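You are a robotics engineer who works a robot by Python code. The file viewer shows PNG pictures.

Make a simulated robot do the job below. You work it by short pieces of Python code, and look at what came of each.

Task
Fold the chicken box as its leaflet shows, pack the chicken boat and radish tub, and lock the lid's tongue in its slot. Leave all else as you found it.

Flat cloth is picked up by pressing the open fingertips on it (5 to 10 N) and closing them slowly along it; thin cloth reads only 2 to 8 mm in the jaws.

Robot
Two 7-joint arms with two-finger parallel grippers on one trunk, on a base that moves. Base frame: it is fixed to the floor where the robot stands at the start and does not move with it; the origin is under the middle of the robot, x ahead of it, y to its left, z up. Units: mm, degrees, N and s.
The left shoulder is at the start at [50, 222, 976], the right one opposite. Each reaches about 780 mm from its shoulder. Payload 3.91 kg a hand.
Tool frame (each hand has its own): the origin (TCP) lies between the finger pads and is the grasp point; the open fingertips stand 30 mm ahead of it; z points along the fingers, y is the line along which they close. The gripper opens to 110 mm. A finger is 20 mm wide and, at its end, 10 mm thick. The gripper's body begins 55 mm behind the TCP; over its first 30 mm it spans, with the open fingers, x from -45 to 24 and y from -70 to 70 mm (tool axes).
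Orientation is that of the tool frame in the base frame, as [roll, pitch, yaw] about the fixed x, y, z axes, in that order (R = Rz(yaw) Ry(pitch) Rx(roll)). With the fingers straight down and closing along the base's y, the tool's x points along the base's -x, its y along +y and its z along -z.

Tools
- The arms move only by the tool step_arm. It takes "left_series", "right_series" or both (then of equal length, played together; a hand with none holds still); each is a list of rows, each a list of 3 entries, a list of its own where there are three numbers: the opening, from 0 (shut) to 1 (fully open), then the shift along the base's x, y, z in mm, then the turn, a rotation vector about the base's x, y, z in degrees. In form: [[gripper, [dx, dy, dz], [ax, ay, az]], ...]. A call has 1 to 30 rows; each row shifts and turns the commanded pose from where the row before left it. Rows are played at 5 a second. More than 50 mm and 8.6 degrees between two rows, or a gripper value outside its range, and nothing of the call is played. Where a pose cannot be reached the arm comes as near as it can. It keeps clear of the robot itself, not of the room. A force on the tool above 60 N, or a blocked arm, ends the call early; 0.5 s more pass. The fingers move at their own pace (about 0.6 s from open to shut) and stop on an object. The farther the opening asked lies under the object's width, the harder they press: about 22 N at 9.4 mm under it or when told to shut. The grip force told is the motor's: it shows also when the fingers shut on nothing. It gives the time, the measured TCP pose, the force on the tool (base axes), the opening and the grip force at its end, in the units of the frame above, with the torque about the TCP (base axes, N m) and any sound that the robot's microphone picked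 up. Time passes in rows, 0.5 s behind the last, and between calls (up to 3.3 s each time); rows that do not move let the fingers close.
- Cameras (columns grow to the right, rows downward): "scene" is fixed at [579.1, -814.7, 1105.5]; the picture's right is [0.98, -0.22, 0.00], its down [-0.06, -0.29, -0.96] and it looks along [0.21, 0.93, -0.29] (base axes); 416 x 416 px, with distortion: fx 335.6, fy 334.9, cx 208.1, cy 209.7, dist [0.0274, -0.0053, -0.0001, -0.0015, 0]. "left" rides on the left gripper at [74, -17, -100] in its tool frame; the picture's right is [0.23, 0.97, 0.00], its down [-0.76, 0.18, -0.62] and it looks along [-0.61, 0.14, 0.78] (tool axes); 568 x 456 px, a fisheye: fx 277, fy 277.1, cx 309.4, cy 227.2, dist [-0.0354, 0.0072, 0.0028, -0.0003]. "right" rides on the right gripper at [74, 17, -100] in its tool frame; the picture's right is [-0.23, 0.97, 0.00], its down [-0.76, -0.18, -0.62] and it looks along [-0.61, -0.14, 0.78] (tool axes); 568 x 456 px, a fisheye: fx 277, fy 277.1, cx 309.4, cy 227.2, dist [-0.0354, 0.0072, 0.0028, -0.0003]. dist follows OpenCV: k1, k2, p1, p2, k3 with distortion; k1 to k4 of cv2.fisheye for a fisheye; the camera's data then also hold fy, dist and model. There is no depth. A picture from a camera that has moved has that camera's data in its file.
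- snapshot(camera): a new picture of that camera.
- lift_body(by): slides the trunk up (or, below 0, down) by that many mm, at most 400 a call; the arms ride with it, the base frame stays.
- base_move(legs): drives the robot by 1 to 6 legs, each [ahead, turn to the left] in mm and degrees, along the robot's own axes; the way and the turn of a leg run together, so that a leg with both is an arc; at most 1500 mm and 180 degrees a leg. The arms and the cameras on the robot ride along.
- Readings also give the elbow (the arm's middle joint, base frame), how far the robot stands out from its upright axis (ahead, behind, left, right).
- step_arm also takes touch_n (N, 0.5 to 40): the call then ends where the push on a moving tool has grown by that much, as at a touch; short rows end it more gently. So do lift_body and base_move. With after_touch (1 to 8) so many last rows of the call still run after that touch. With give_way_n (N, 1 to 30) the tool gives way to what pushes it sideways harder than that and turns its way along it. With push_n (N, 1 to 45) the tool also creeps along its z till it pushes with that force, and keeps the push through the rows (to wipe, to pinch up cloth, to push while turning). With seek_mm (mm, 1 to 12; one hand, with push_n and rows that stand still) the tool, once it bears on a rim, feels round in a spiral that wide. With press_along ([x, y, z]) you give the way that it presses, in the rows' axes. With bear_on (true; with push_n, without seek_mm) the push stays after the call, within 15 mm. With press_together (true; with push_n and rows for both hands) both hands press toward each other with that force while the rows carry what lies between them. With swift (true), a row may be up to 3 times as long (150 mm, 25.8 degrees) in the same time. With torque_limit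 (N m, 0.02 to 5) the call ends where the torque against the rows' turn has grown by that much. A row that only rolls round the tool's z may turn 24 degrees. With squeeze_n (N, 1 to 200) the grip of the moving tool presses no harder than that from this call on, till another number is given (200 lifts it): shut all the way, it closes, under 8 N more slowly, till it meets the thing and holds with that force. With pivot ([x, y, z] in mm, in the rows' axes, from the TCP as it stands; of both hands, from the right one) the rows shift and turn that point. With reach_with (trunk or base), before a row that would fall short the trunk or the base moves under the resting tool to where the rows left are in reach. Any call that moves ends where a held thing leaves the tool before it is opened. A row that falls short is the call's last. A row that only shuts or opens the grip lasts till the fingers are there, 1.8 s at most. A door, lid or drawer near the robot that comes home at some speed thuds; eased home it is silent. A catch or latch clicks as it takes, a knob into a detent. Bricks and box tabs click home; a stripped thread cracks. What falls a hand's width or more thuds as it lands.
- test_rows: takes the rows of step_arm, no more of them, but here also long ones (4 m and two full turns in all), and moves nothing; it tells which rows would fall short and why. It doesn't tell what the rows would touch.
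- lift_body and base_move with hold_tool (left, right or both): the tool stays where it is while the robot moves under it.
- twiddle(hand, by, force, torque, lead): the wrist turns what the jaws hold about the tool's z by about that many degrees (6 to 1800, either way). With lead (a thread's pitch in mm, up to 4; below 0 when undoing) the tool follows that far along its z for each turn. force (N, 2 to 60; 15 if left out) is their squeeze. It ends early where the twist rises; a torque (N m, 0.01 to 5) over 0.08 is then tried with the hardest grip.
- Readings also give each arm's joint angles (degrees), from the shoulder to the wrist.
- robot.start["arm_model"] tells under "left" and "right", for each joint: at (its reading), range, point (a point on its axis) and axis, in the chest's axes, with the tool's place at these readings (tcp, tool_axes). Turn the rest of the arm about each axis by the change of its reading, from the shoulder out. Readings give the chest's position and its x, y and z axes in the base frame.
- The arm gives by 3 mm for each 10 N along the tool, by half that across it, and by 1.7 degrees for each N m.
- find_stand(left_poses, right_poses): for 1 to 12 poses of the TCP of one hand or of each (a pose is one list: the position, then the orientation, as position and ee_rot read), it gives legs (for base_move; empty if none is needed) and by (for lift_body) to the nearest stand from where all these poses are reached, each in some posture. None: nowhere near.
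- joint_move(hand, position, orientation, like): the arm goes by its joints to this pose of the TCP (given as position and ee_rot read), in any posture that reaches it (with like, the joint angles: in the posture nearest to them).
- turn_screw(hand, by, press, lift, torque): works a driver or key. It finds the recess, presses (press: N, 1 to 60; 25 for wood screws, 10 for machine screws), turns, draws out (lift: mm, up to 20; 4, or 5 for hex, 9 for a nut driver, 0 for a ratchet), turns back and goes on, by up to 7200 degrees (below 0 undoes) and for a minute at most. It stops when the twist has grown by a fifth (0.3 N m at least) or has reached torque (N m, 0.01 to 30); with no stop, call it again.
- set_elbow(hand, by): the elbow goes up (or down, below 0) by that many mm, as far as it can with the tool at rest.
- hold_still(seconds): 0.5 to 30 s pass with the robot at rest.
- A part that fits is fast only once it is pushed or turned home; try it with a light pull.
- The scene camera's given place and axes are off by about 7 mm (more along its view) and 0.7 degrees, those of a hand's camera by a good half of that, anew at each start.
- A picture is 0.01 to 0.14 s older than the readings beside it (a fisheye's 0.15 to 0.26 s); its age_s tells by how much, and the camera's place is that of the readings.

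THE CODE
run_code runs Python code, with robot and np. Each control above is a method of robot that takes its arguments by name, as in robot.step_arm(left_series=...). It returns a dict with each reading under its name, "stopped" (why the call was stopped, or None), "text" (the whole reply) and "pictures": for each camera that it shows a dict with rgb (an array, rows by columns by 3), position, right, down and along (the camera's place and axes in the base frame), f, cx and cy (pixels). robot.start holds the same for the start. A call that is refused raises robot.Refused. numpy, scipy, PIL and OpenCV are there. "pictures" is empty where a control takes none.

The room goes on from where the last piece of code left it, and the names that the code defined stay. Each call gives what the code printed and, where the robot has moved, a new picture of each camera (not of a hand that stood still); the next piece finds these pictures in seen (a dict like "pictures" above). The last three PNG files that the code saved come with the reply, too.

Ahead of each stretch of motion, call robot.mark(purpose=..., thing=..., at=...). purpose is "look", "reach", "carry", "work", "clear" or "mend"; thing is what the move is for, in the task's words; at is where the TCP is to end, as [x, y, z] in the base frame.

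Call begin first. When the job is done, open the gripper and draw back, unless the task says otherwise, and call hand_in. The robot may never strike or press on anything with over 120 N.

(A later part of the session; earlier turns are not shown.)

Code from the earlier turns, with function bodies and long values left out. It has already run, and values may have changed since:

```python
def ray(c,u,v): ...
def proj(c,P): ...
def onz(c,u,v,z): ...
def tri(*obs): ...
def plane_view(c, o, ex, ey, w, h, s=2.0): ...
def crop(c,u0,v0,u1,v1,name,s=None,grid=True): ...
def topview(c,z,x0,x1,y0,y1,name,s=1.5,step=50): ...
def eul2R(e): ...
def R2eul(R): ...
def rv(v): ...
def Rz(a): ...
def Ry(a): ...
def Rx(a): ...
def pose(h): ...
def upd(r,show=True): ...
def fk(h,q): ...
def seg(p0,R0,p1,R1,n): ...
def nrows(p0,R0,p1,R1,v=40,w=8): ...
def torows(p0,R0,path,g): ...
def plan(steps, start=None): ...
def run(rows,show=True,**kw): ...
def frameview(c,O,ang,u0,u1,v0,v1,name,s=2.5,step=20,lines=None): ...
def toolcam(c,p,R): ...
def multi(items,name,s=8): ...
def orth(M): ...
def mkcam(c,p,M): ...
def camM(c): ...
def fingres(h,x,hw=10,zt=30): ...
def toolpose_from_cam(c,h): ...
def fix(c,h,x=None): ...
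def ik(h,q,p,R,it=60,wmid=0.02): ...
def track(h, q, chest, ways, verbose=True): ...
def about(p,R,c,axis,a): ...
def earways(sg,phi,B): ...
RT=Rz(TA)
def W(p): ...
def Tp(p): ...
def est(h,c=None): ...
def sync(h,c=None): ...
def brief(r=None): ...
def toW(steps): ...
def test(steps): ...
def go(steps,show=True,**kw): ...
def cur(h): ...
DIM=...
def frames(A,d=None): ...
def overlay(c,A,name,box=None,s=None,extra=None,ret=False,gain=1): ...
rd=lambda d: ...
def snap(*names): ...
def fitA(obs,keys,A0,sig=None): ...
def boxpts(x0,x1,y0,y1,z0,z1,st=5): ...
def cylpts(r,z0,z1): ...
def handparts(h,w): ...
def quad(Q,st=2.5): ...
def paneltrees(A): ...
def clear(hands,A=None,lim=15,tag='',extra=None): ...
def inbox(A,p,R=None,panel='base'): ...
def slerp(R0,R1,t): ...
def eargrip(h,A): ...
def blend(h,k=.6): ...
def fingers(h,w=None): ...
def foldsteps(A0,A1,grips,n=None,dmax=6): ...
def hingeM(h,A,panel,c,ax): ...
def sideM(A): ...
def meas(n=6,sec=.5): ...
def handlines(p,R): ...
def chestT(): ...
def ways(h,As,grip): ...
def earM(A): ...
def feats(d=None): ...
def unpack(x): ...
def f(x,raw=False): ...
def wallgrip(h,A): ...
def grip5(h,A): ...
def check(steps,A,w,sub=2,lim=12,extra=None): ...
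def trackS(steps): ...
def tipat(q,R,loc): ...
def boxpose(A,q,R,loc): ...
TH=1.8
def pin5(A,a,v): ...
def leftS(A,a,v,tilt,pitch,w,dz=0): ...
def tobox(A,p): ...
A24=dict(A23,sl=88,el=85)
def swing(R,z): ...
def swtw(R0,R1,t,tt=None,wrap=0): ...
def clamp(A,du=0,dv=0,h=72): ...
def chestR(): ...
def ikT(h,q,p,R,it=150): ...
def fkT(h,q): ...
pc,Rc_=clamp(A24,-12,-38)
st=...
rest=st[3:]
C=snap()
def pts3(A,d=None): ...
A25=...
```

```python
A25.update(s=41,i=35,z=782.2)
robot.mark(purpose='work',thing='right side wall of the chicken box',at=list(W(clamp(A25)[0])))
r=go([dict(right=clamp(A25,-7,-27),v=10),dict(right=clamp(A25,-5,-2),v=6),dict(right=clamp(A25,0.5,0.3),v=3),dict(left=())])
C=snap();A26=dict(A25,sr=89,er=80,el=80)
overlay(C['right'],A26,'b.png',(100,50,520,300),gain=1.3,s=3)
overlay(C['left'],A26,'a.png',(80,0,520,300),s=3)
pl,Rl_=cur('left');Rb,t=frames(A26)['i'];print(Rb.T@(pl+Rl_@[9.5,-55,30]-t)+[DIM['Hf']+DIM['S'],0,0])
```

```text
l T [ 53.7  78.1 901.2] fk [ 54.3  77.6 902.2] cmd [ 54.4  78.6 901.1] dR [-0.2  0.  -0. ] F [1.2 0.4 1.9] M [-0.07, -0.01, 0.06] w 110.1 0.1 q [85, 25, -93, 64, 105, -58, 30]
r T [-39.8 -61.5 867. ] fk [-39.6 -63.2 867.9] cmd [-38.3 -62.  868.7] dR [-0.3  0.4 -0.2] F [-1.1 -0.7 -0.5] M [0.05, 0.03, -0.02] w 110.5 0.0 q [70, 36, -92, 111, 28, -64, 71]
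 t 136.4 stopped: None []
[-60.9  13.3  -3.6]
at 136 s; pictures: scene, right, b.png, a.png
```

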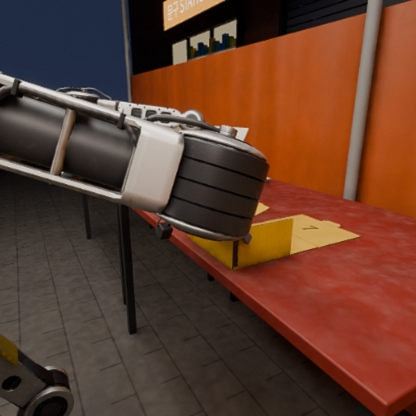

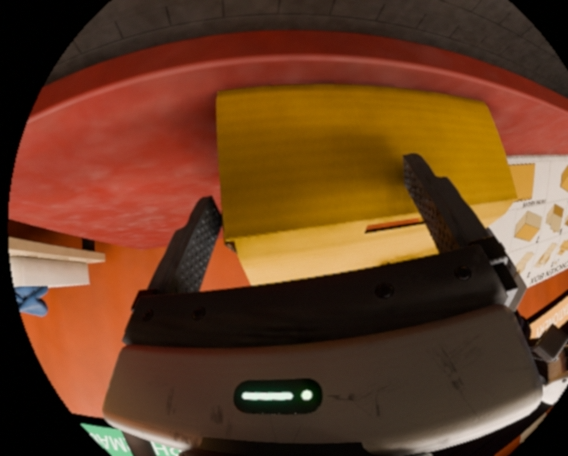

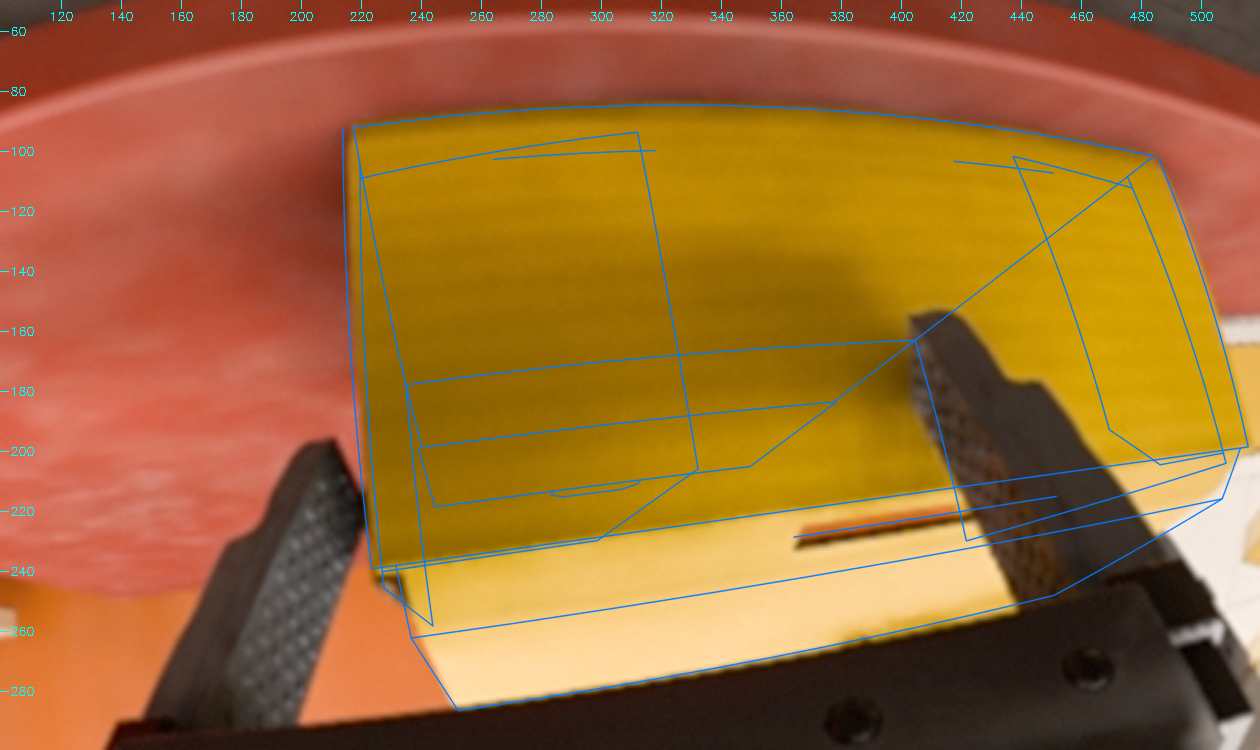

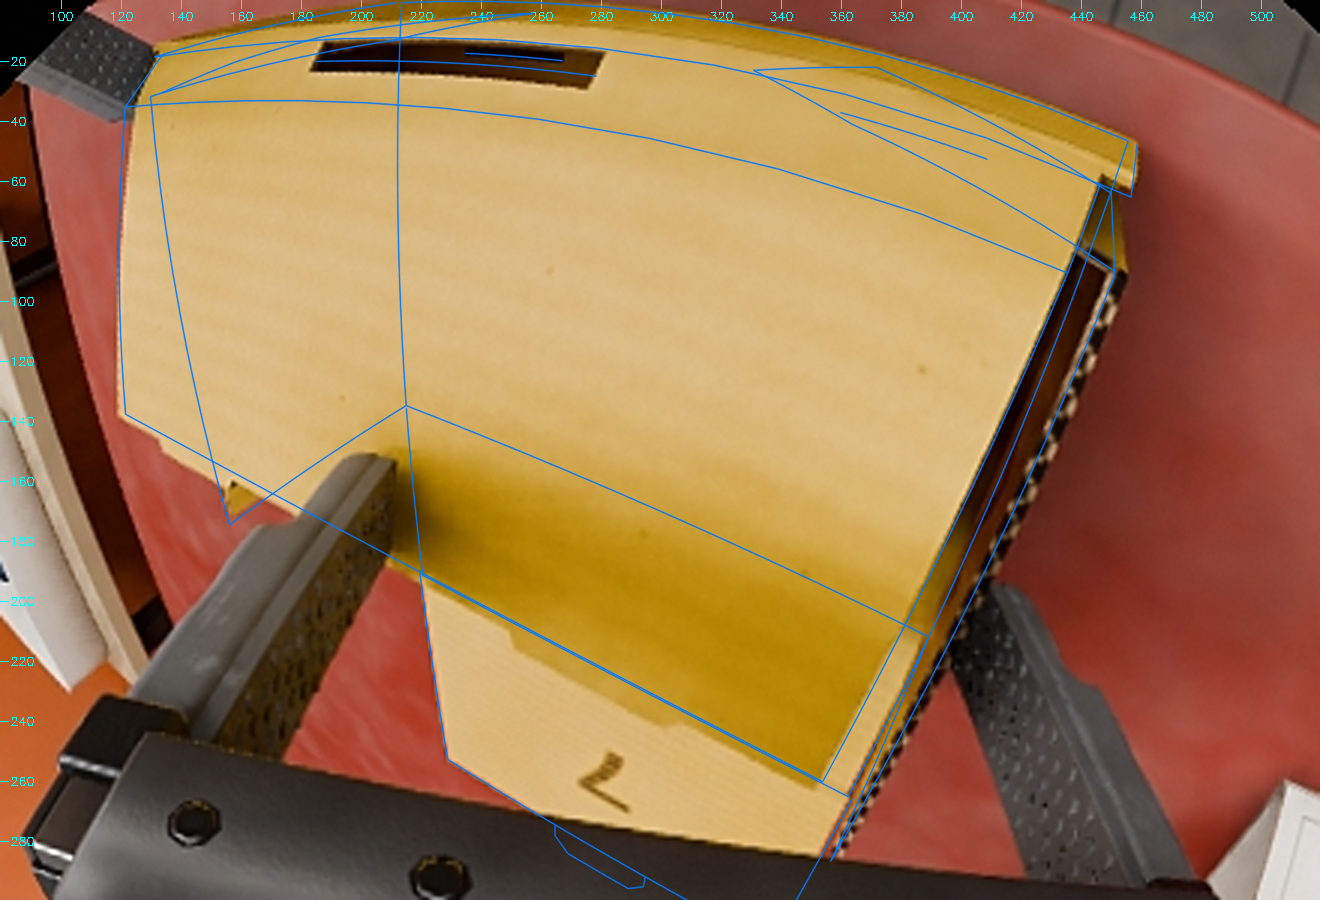

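```python
def rollsteps(A0,A1,n,pit0,pit1,off0,off1,a=61,v=13.3,span=97.5):
    out=[]
    for j in range(1,n+1):
        t=j/n;A={k:A0[k]+(A1[k]-A0[k])*t for k in A0};dh=max(0,pin5(A,a,v)[2]-782.2-67)
        out.append(dict(left=leftS(A,a,v,np.degrees(np.arctan2(dh,span)),pit0+(pit1-pit0)*t,min(110,np.hypot(dh,span)),off0+(off1-off0)*t),A=A))
    return out
A27=dict(A26,f=91,s=52,i=38);A28=dict(A26,f=90.5,s=70,i=50);A29=dict(A26,f=90,s=86,i=70);A30=dict(A26,f=90,s=90,i=90)
s1=rollsteps(A26,A27,4,12,1,1.5,.5)+rollsteps(A27,A28,7,1,0,.5,0);s2=rollsteps(A28,A29,7,0,-2,0,0);s3=rollsteps(A29,A30,6,-2,-3,0,0)
test(s1+s2+s3)
robot.mark(purpose='work',thing='inner wall of the chicken box',at=list(W(s3[-1]['left'][0])))
r=go(s1+[dict(left=())])
C=snap()
overlay(C['right'],A28,'b.png',(100,50,520,300),gain=1.3,s=3)
overlay(C['left'],A28,'a.png',(60,0,520,300),s=3)
```

```text
24 every row is in reach
l T [ 53.5  64.6 876.4] fk [ 52.6  64.6 877.8] cmd [ 51.9  64.8 875. ] dR [-0.1  0.   0.3] F [1.8 0.3 2. ] M [-0.08, -0.04, 0.09] w 98.6 0.1 q [88, 2, -102, 37, 99, -80, 34]
r T [-39.3 -62.3 867.6] fk [-40.  -62.5 868.6] cmd [-38.3 -62.  868.7] dR [-0.3  0.3 -0. ] F [-1.6 -0.2  0.1] M [-0.03, 0.05, 0.13] w 110.5 0.1 q [70, 36, -92, 111, 29, -64, 70]
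 t 139.1 stopped: None []
at 139 s; pictures: scene, left, b.png, a.png
```

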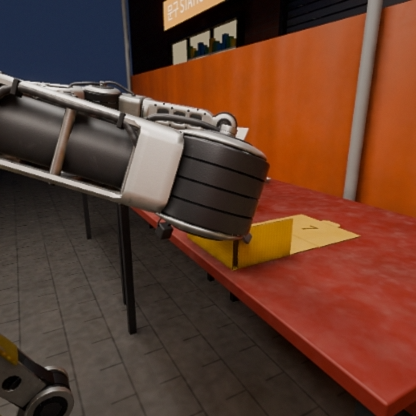

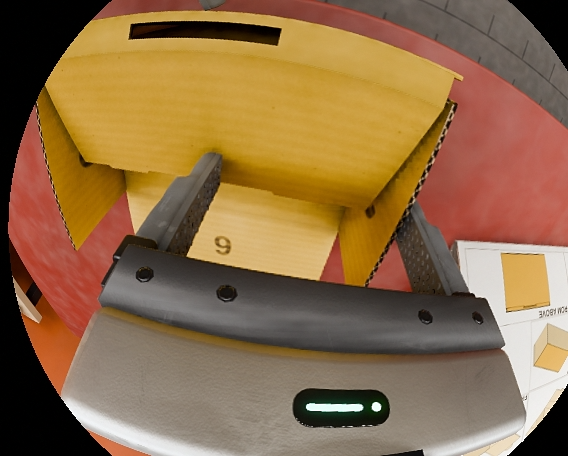

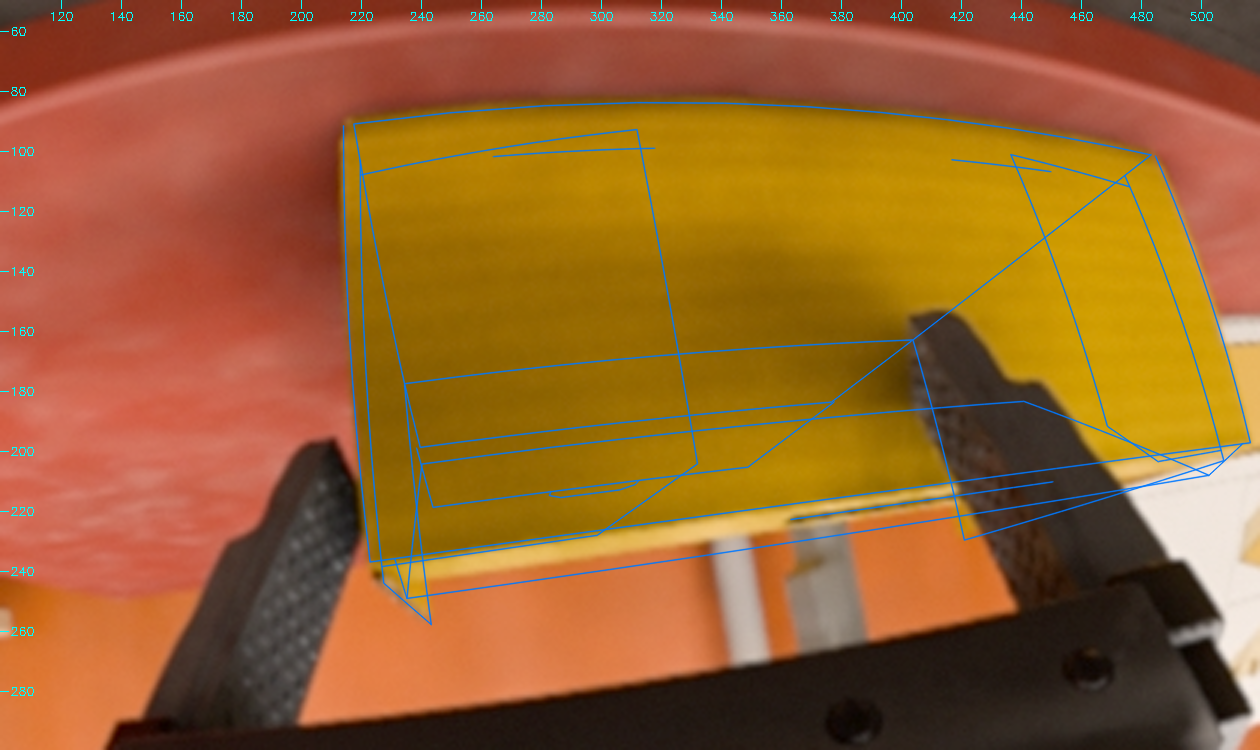

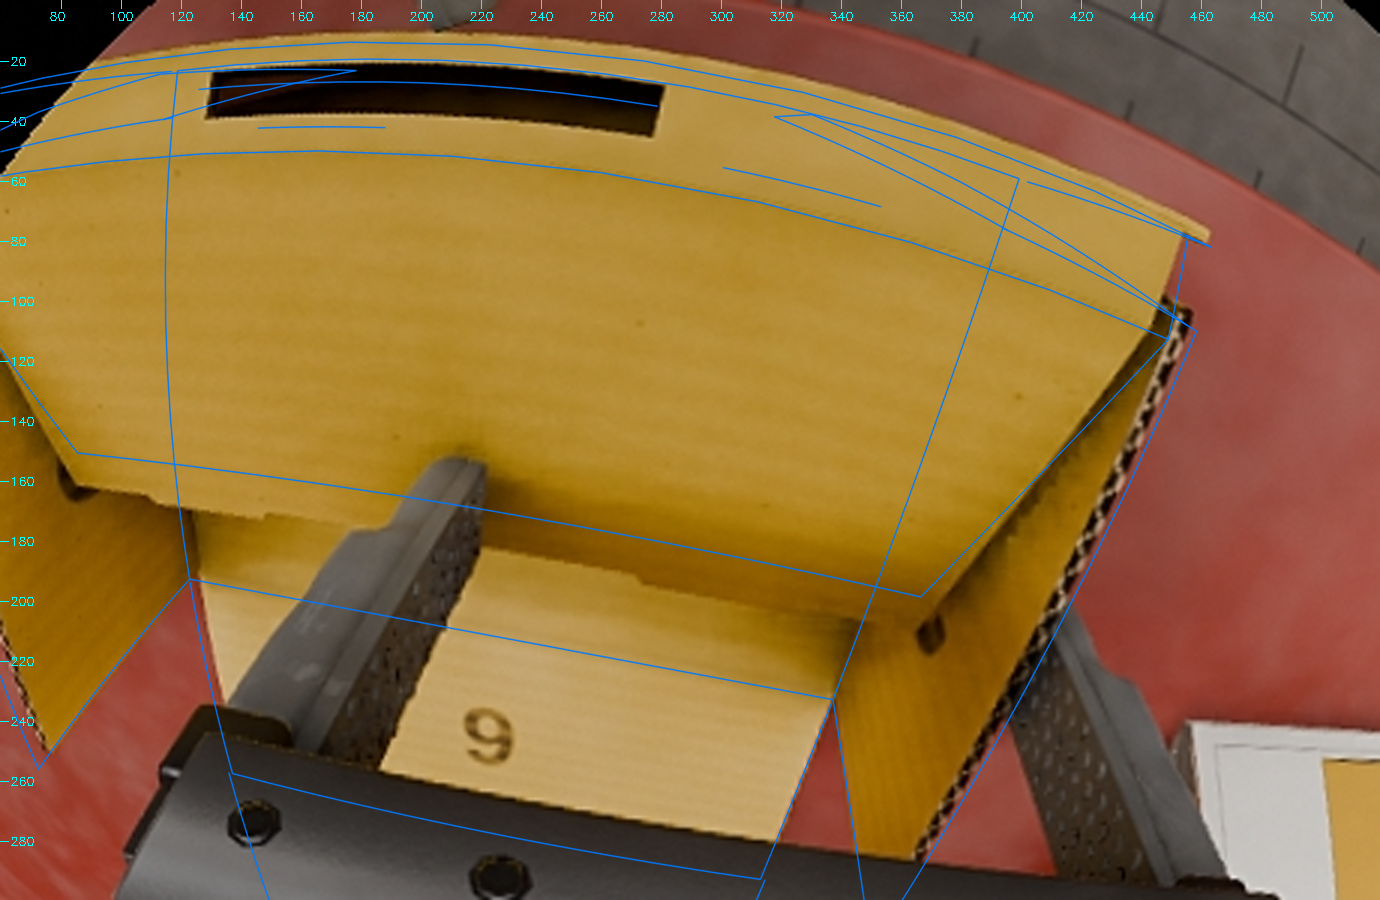

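```python
r=go(s2+s3[:2]+[dict(left=())])
C=snap();Ax=s3[1]['A']
overlay(C['right'],Ax,'b.png',(100,50,520,300),gain=1.3,s=3)
overlay(C['left'],Ax,'a.png',(20,0,540,320),s=3,gain=1.3)
```

```text
l T [ 19.1  64.9 841.3] fk [ 17.9  64.9 841.2] cmd [ 18.3  65.5 841.2] dR [-0.4 -0.1  0.2] F [3.2 0.7 0.6] M [-0.03, -0.07, 0.14] w 99.2 0.0 q [86, 7, -106, 50, 99, -77, 41]
r T [-39.6 -62.3 867.7] fk [-40.4 -62.2 867.4] cmd [-38.3 -62.  868.7] dR [-0.2  0.4  0.1] F [-2.4 -0.8  0.2] M [0.02, 0.03, 0.13] w 110.5 0.1 q [70, 36, -92, 111, 28, -63, 70]
 t 141.3 stopped: None []
at 141 s; pictures: scene, left, b.png, a.png
```

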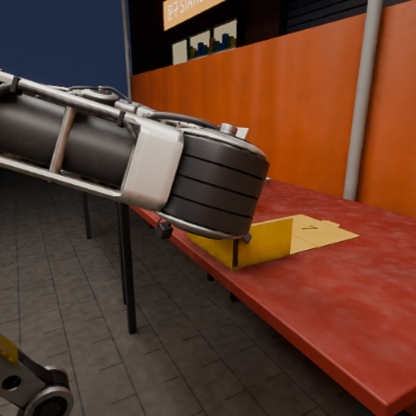

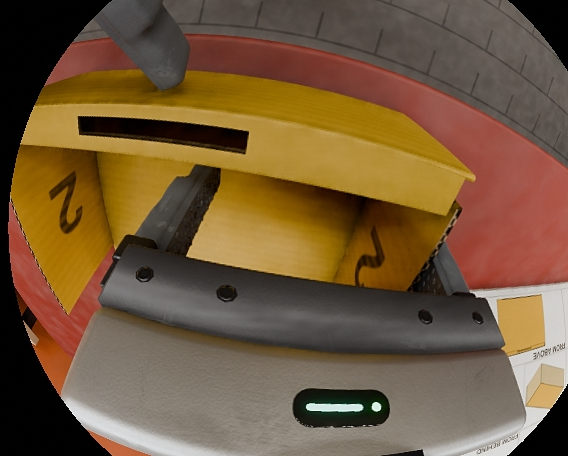

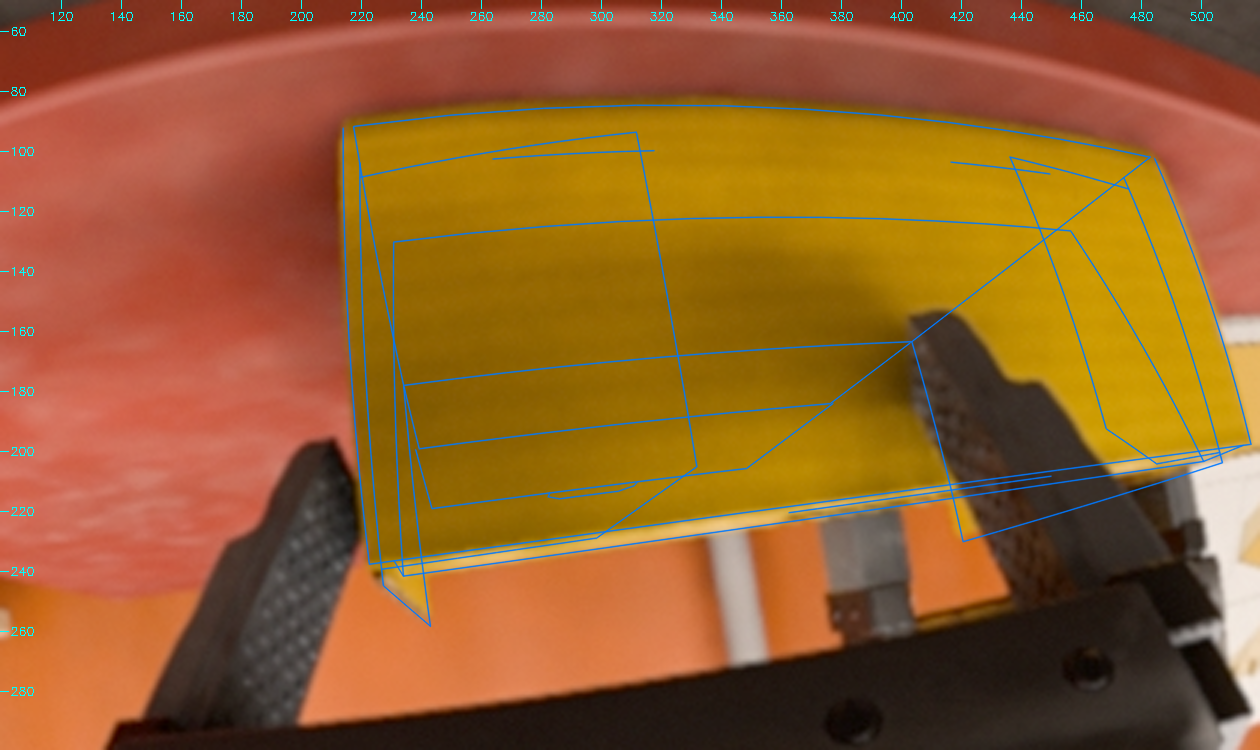

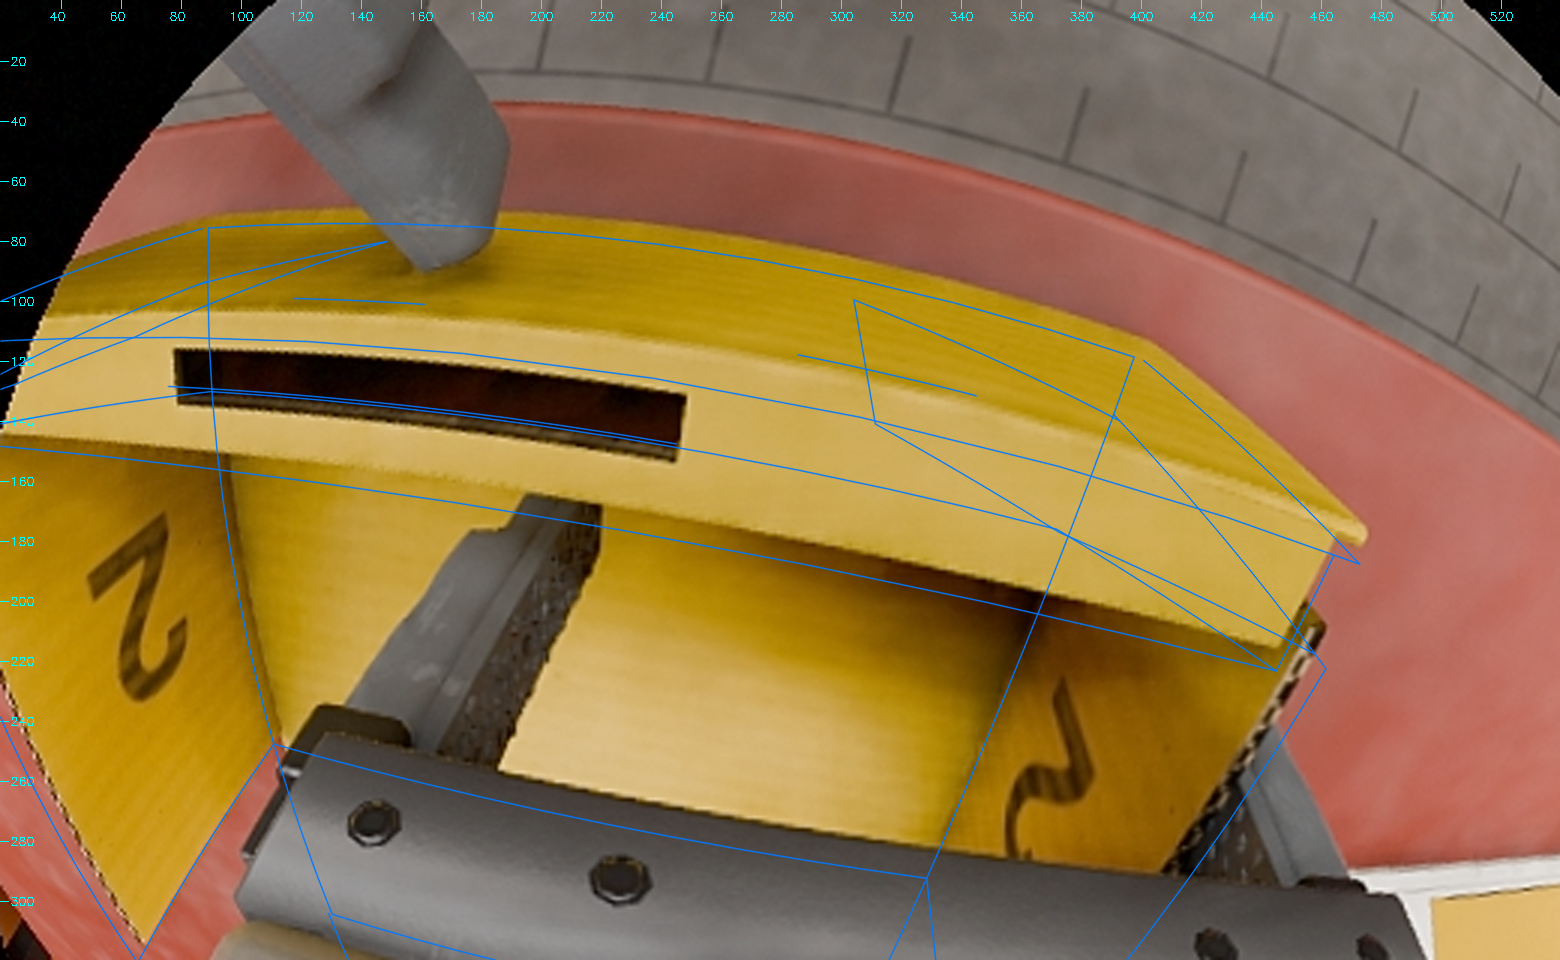

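```python
pe,Re,g=s3[-1]['left']
r=go(s3[2:]+[dict(left=(pe+[-2.5,0,-.5],Re,g)),dict(left=())],touch_n=9)
meas(1);brief()
C=snap();A30.update(u=A30['u']-1.5)
overlay(C['right'],A30,'b.png',(100,50,520,300),gain=1.3,s=3)
overlay(C['left'],A30,'a.png',(20,0,540,320),s=3,gain=1.3)
```

```text
l T [  1.2  66.8 838.6] fk [  1.6  65.8 838.7] cmd [ -0.5  65.8 837. ] dR [-0.3 -0.4  0.7] F [6.4 0.5 2.3] M [-0.11, -0.18, 0.35] w 99.1 0.0 q [86, 10, -106, 57, 98, -76, 46]
r T [-41.7 -61.9 867.5] fk [-41.4 -62.  867.9] cmd [-38.3 -62.  868.7] dR [-0.2  0.5  0.8] F [-5.3 -0.2  0. ] M [0.01, 0.11, 0.33] w 110.5 0.0 q [70, 36, -92, 112, 29, -63, 70]
 t 142.7 stopped: None []
l T [  1.   66.9 838.6] fk [  1.6  65.8 838.7] cmd [ -0.5  65.8 837. ] dR [-0.3 -0.2  0.5] F [6.5 0.4 1.7] M [-0.09, -0.15, 0.31] w 99.2 0.1 q [86, 10, -106, 57, 98, -76, 46]
r T [-41.7 -61.8 867.6] fk [-41.2 -62.1 868.1] cmd [-38.3 -62.  868.7] dR [-0.2  0.5  0.8] F [-6.  -0.5 -0.1] M [0.01, 0.07, 0.37] w 110.5 0.2 q [70, 36, -92, 112, 29, -63, 70]
at 143 s; pictures: scene, left, b.png, a.png
```

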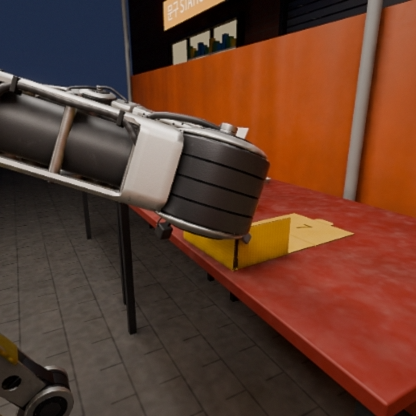

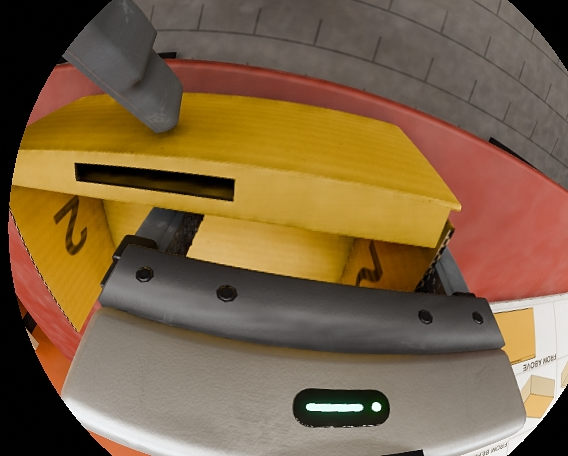

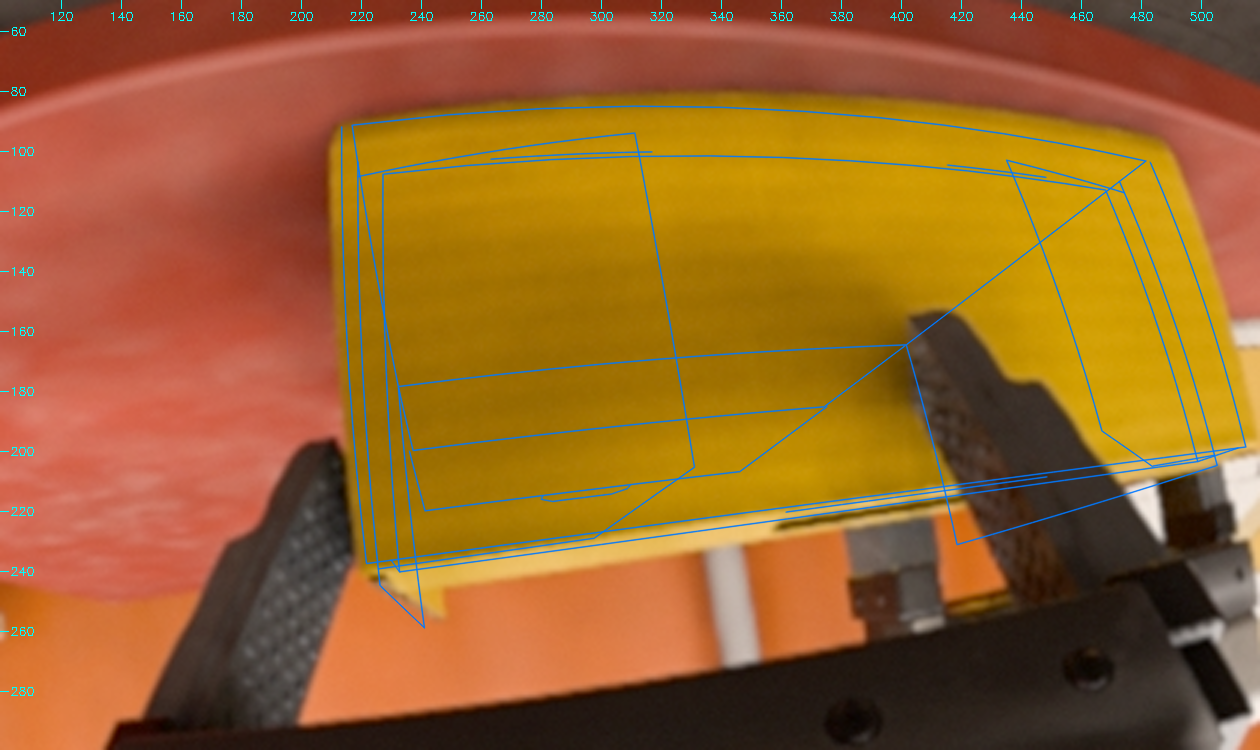

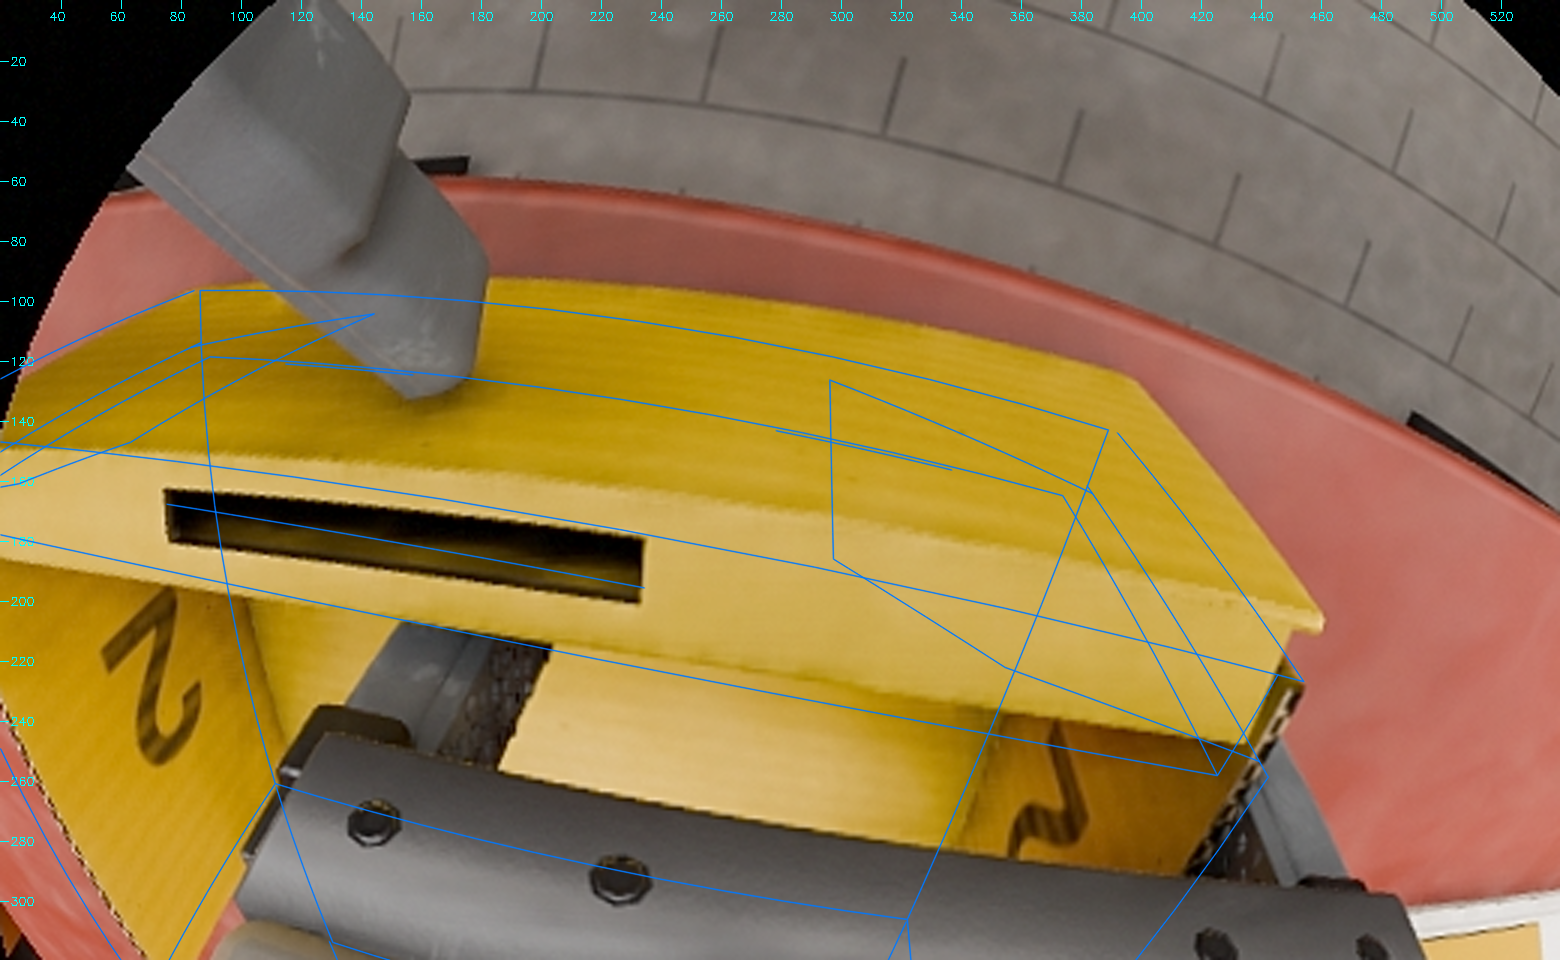

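```python
crop(C['scene'],170,200,370,280,'c.png')
A31=fitA([(C['left'],dict(f0L_=(397.5,125.5),fTL_=(460.5,204),tsR_=(75.5,171.5),tsL_=(233.5,190),s1L_=(434,247),sideFL_=(454,228),sideBR=(80,333))),
 (C['right'],dict(f0R_=(209,93),fTR_=(220,239),f0L_=(488,95),fTL_=(517,198),s1R_=(233,245))),
 (C['scene'],dict(lidR=(354,233),f0R_=(232.3,270)))],['u','v','yaw','z','pitch','sl','sr','f','s'],dict(A30,s=78),dict(z=1,pitch=1))
pl,Rl_=Tp(est('left').mean(0)),RT.T@pose('left')[1]
print(tobox(A31,pl+Rl_@[9.5,-49.5,30]),tobox(A31,pl+Rl_@[9.5,49.5,30]),tobox(A31,pts3(A31)['s1L']))
pr,Rr_=Tp(est('right').mean(0)),RT.T@pose('right')[1]
print(tobox(A31,pr+Rr_@[-9.5,55,30]),tobox(A31,pr+Rr_@[-9.5,-55,30]))
multi([(C['left'],400,170,480,300),(C['right'],205,220,290,270)],'a.png',s=8)
```

```text
{'u': -34.7, 'v': 3.0, 'yaw': 2.3, 'z': 781.1, 'pitch': -0.1, 'roll': 0.0, 'sl': 89.1, 'sr': 91.4, 'el': 80.0, 'er': 80.0, 'f': 93.3, 's': 83.0, 'i': 90.0, 'b': 0.0, 'l': 0.0, 't': 0.0}
res [[-1.5, -2.4], [0.1, 0.3], [-2.7, 0.6], [-2.0, -0.4], [-0.0, 0.2], [-0.1, 3.8], [-0.3, 3.9], [2.0, -2.8], [0.2, -2.7], [2.4, -0.0], [3.9, -3.5], [0.7, -1.0], [-1.5, -0.4], [-0.6, 0.2]]
[25.  12.8 28.3] [ 30.1 111.7  27.8] [ 20.9 103.3  87.7]
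[ 1.  -3.8 72. ] [  33.8 -108.8   72. ]
at 143 s; pictures: c.png, a.png
```

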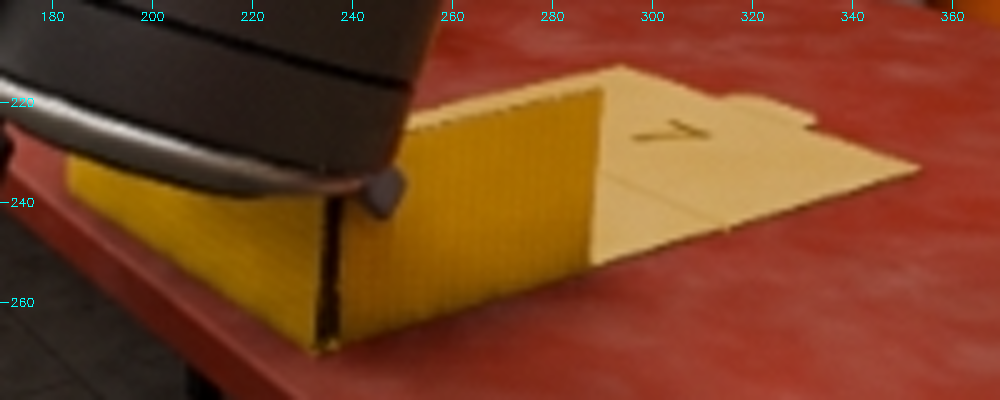

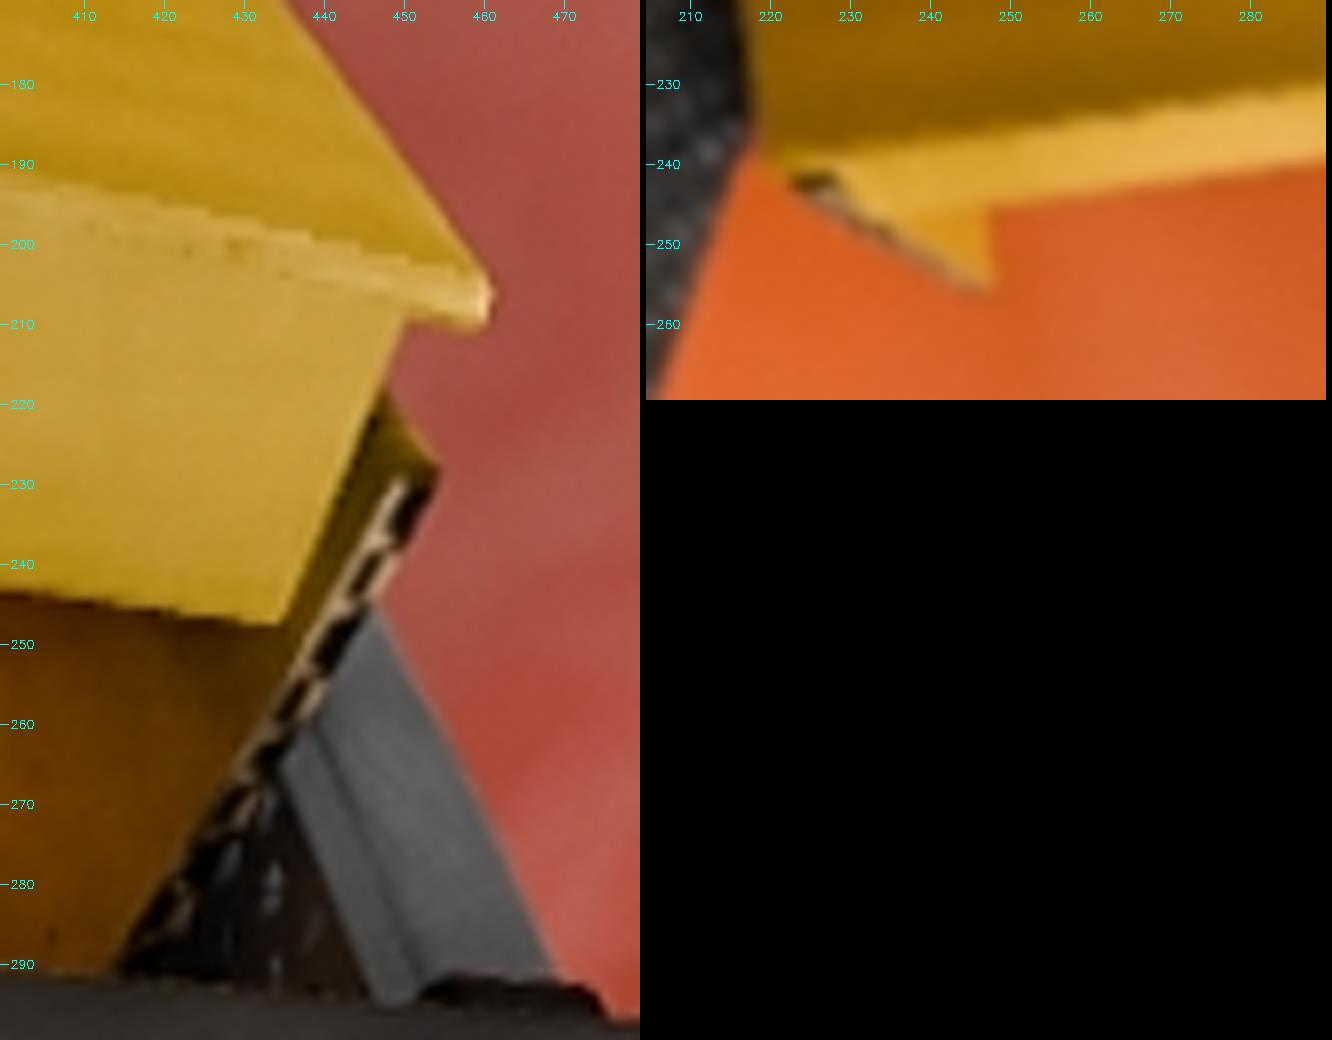

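```python
pl,Rl_=cur('left')
r=go([dict(left=(pl+[-6.5,-1.5,1.2],Ry(2)@Rl_),v=2),dict(left=())],touch_n=8)
C=snap()
overlay(C['right'],A31,'b.png',(100,50,520,300),gain=1.3,s=3)
overlay(C['left'],A31,'a.png',(20,0,540,340),s=3,gain=1.3)
```

```text
l T [ -5.2  67.  839.7] fk [ -4.7  65.9 838.9] cmd [ -7.   64.3 838.2] dR [-0.2 -0.5  1. ] F [ 6.6  0.3 -0.7] M [-0.04, -0.13, 0.37] w 98.8 0.1 q [86, 10, -106, 57, 99, -78, 46]
r T [-41.4 -61.9 867.6] fk [-41.1 -62.3 867.9] cmd [-38.3 -62.  868.7] dR [-0.3  0.5  0.6] F [-5.7 -1.8 -0.6] M [-0.01, 0.09, 0.36] w 110.5 0.0 q [70, 36, -92, 112, 29, -63, 70]
 t 144.3 stopped: None []
at 144 s; pictures: scene, left, b.png, a.png
```

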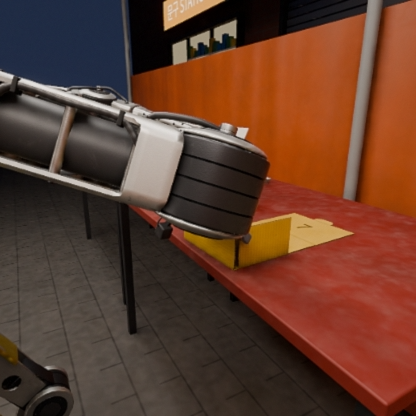

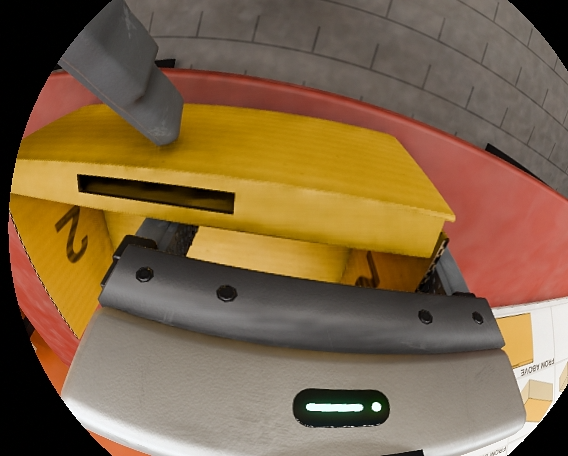

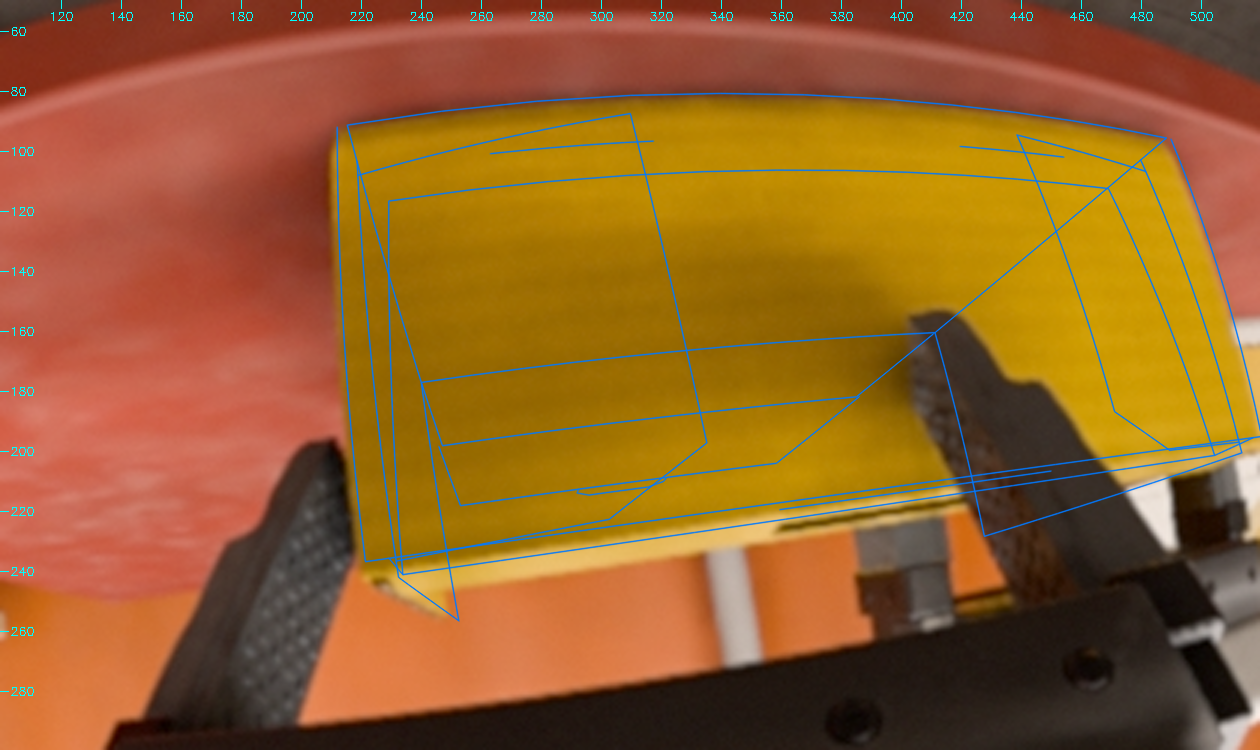

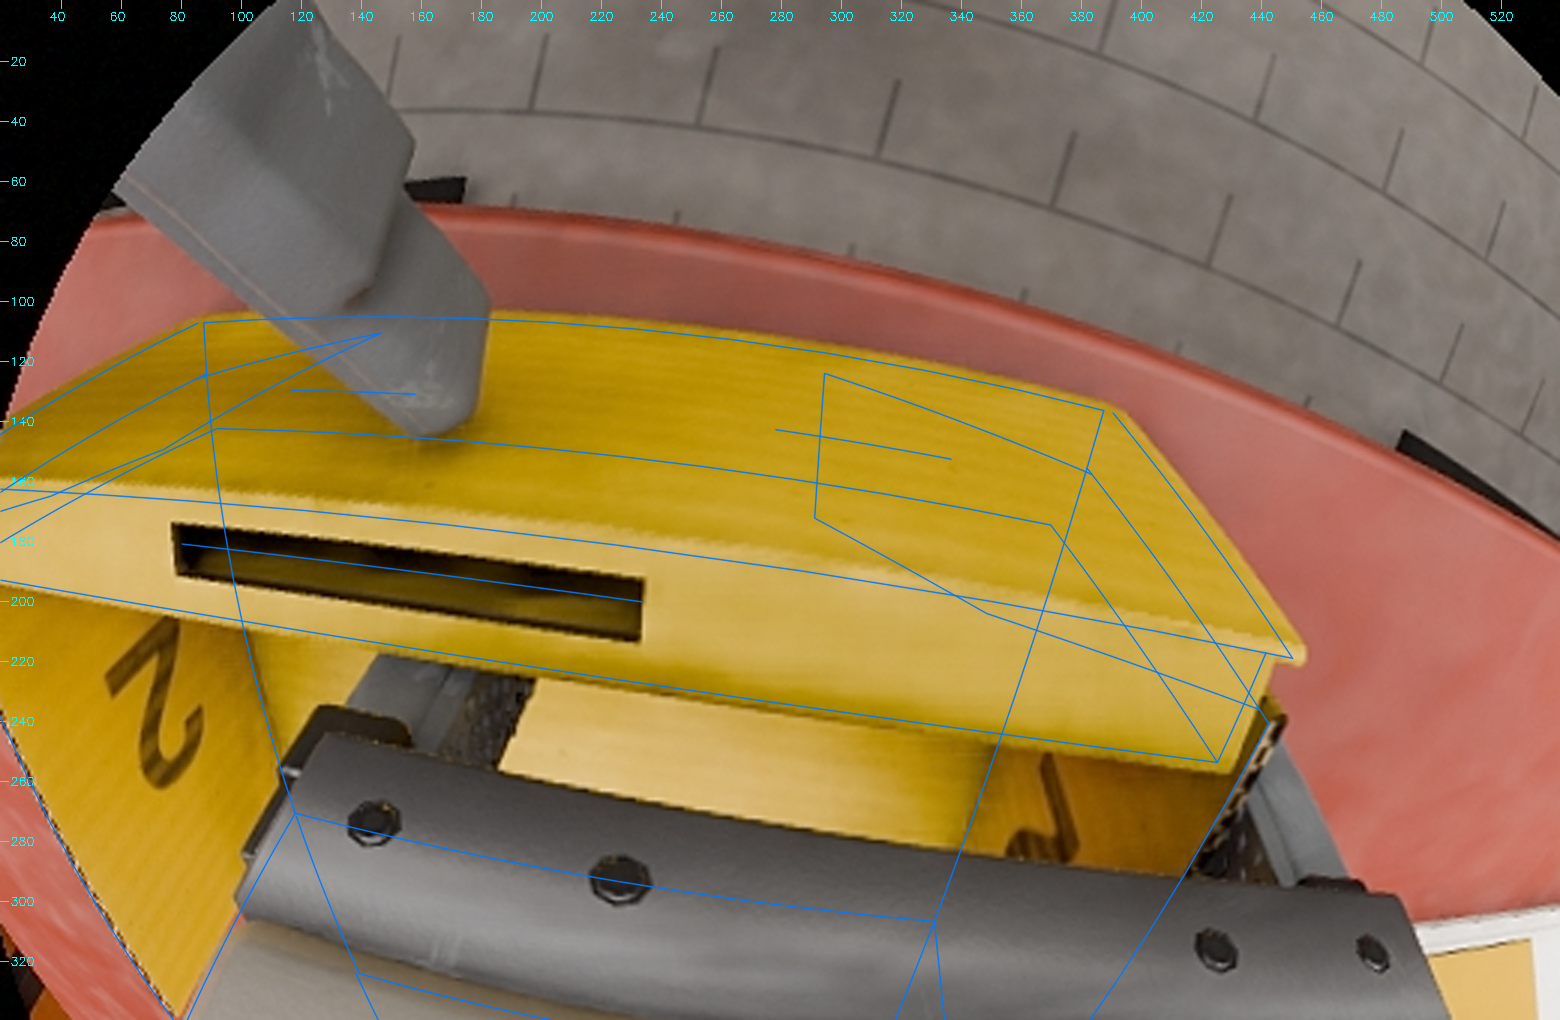

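```python
def actual(h): return Tp(est(h).mean(0)),RT.T@pose(h)[1]
pa,Ra=actual('left');print(tobox(A31,pa+Ra@[9.5,-49.5,30]))
pl,Rl_=cur('left')
r=go([dict(left=(pl+[0.8,0,-5],None),v=1.5),dict(left=())])
C=snap();pa,Ra=actual('left');print(tobox(A31,pa+Ra@[9.5,-49.5,30]))
overlay(C['right'],A31,'b.png',(100,50,520,300),gain=1.3,s=3)
overlay(C['left'],A31,'a.png',(20,0,540,340),s=3,gain=1.3)
```

```text
[18.3 13.1 29.2]
l T [ -3.1  66.6 836.1] fk [ -4.3  65.3 835. ] cmd [ -6.2  64.3 833.2] dR [-0.3 -0.2  0.6] F [3.8 0.3 1.9] M [-0.16, 0.01, 0.28] w 98.9 0.2 q [86, 9, -105, 56, 99, -77, 45]
r T [-41.6 -62.  867.5] fk [-41.3 -62.4 868.1] cmd [-38.3 -62.  868.7] dR [-0.3  0.5  0.6] F [-5.6 -0.7 -0.5] M [-0.01, 0.09, 0.32] w 110.5 0.1 q [70, 36, -92, 112, 29, -63, 70]
 t 145.5 stopped: None []
[19.1 12.7 25.6]
at 145 s; pictures: scene, left, b.png, a.png
```

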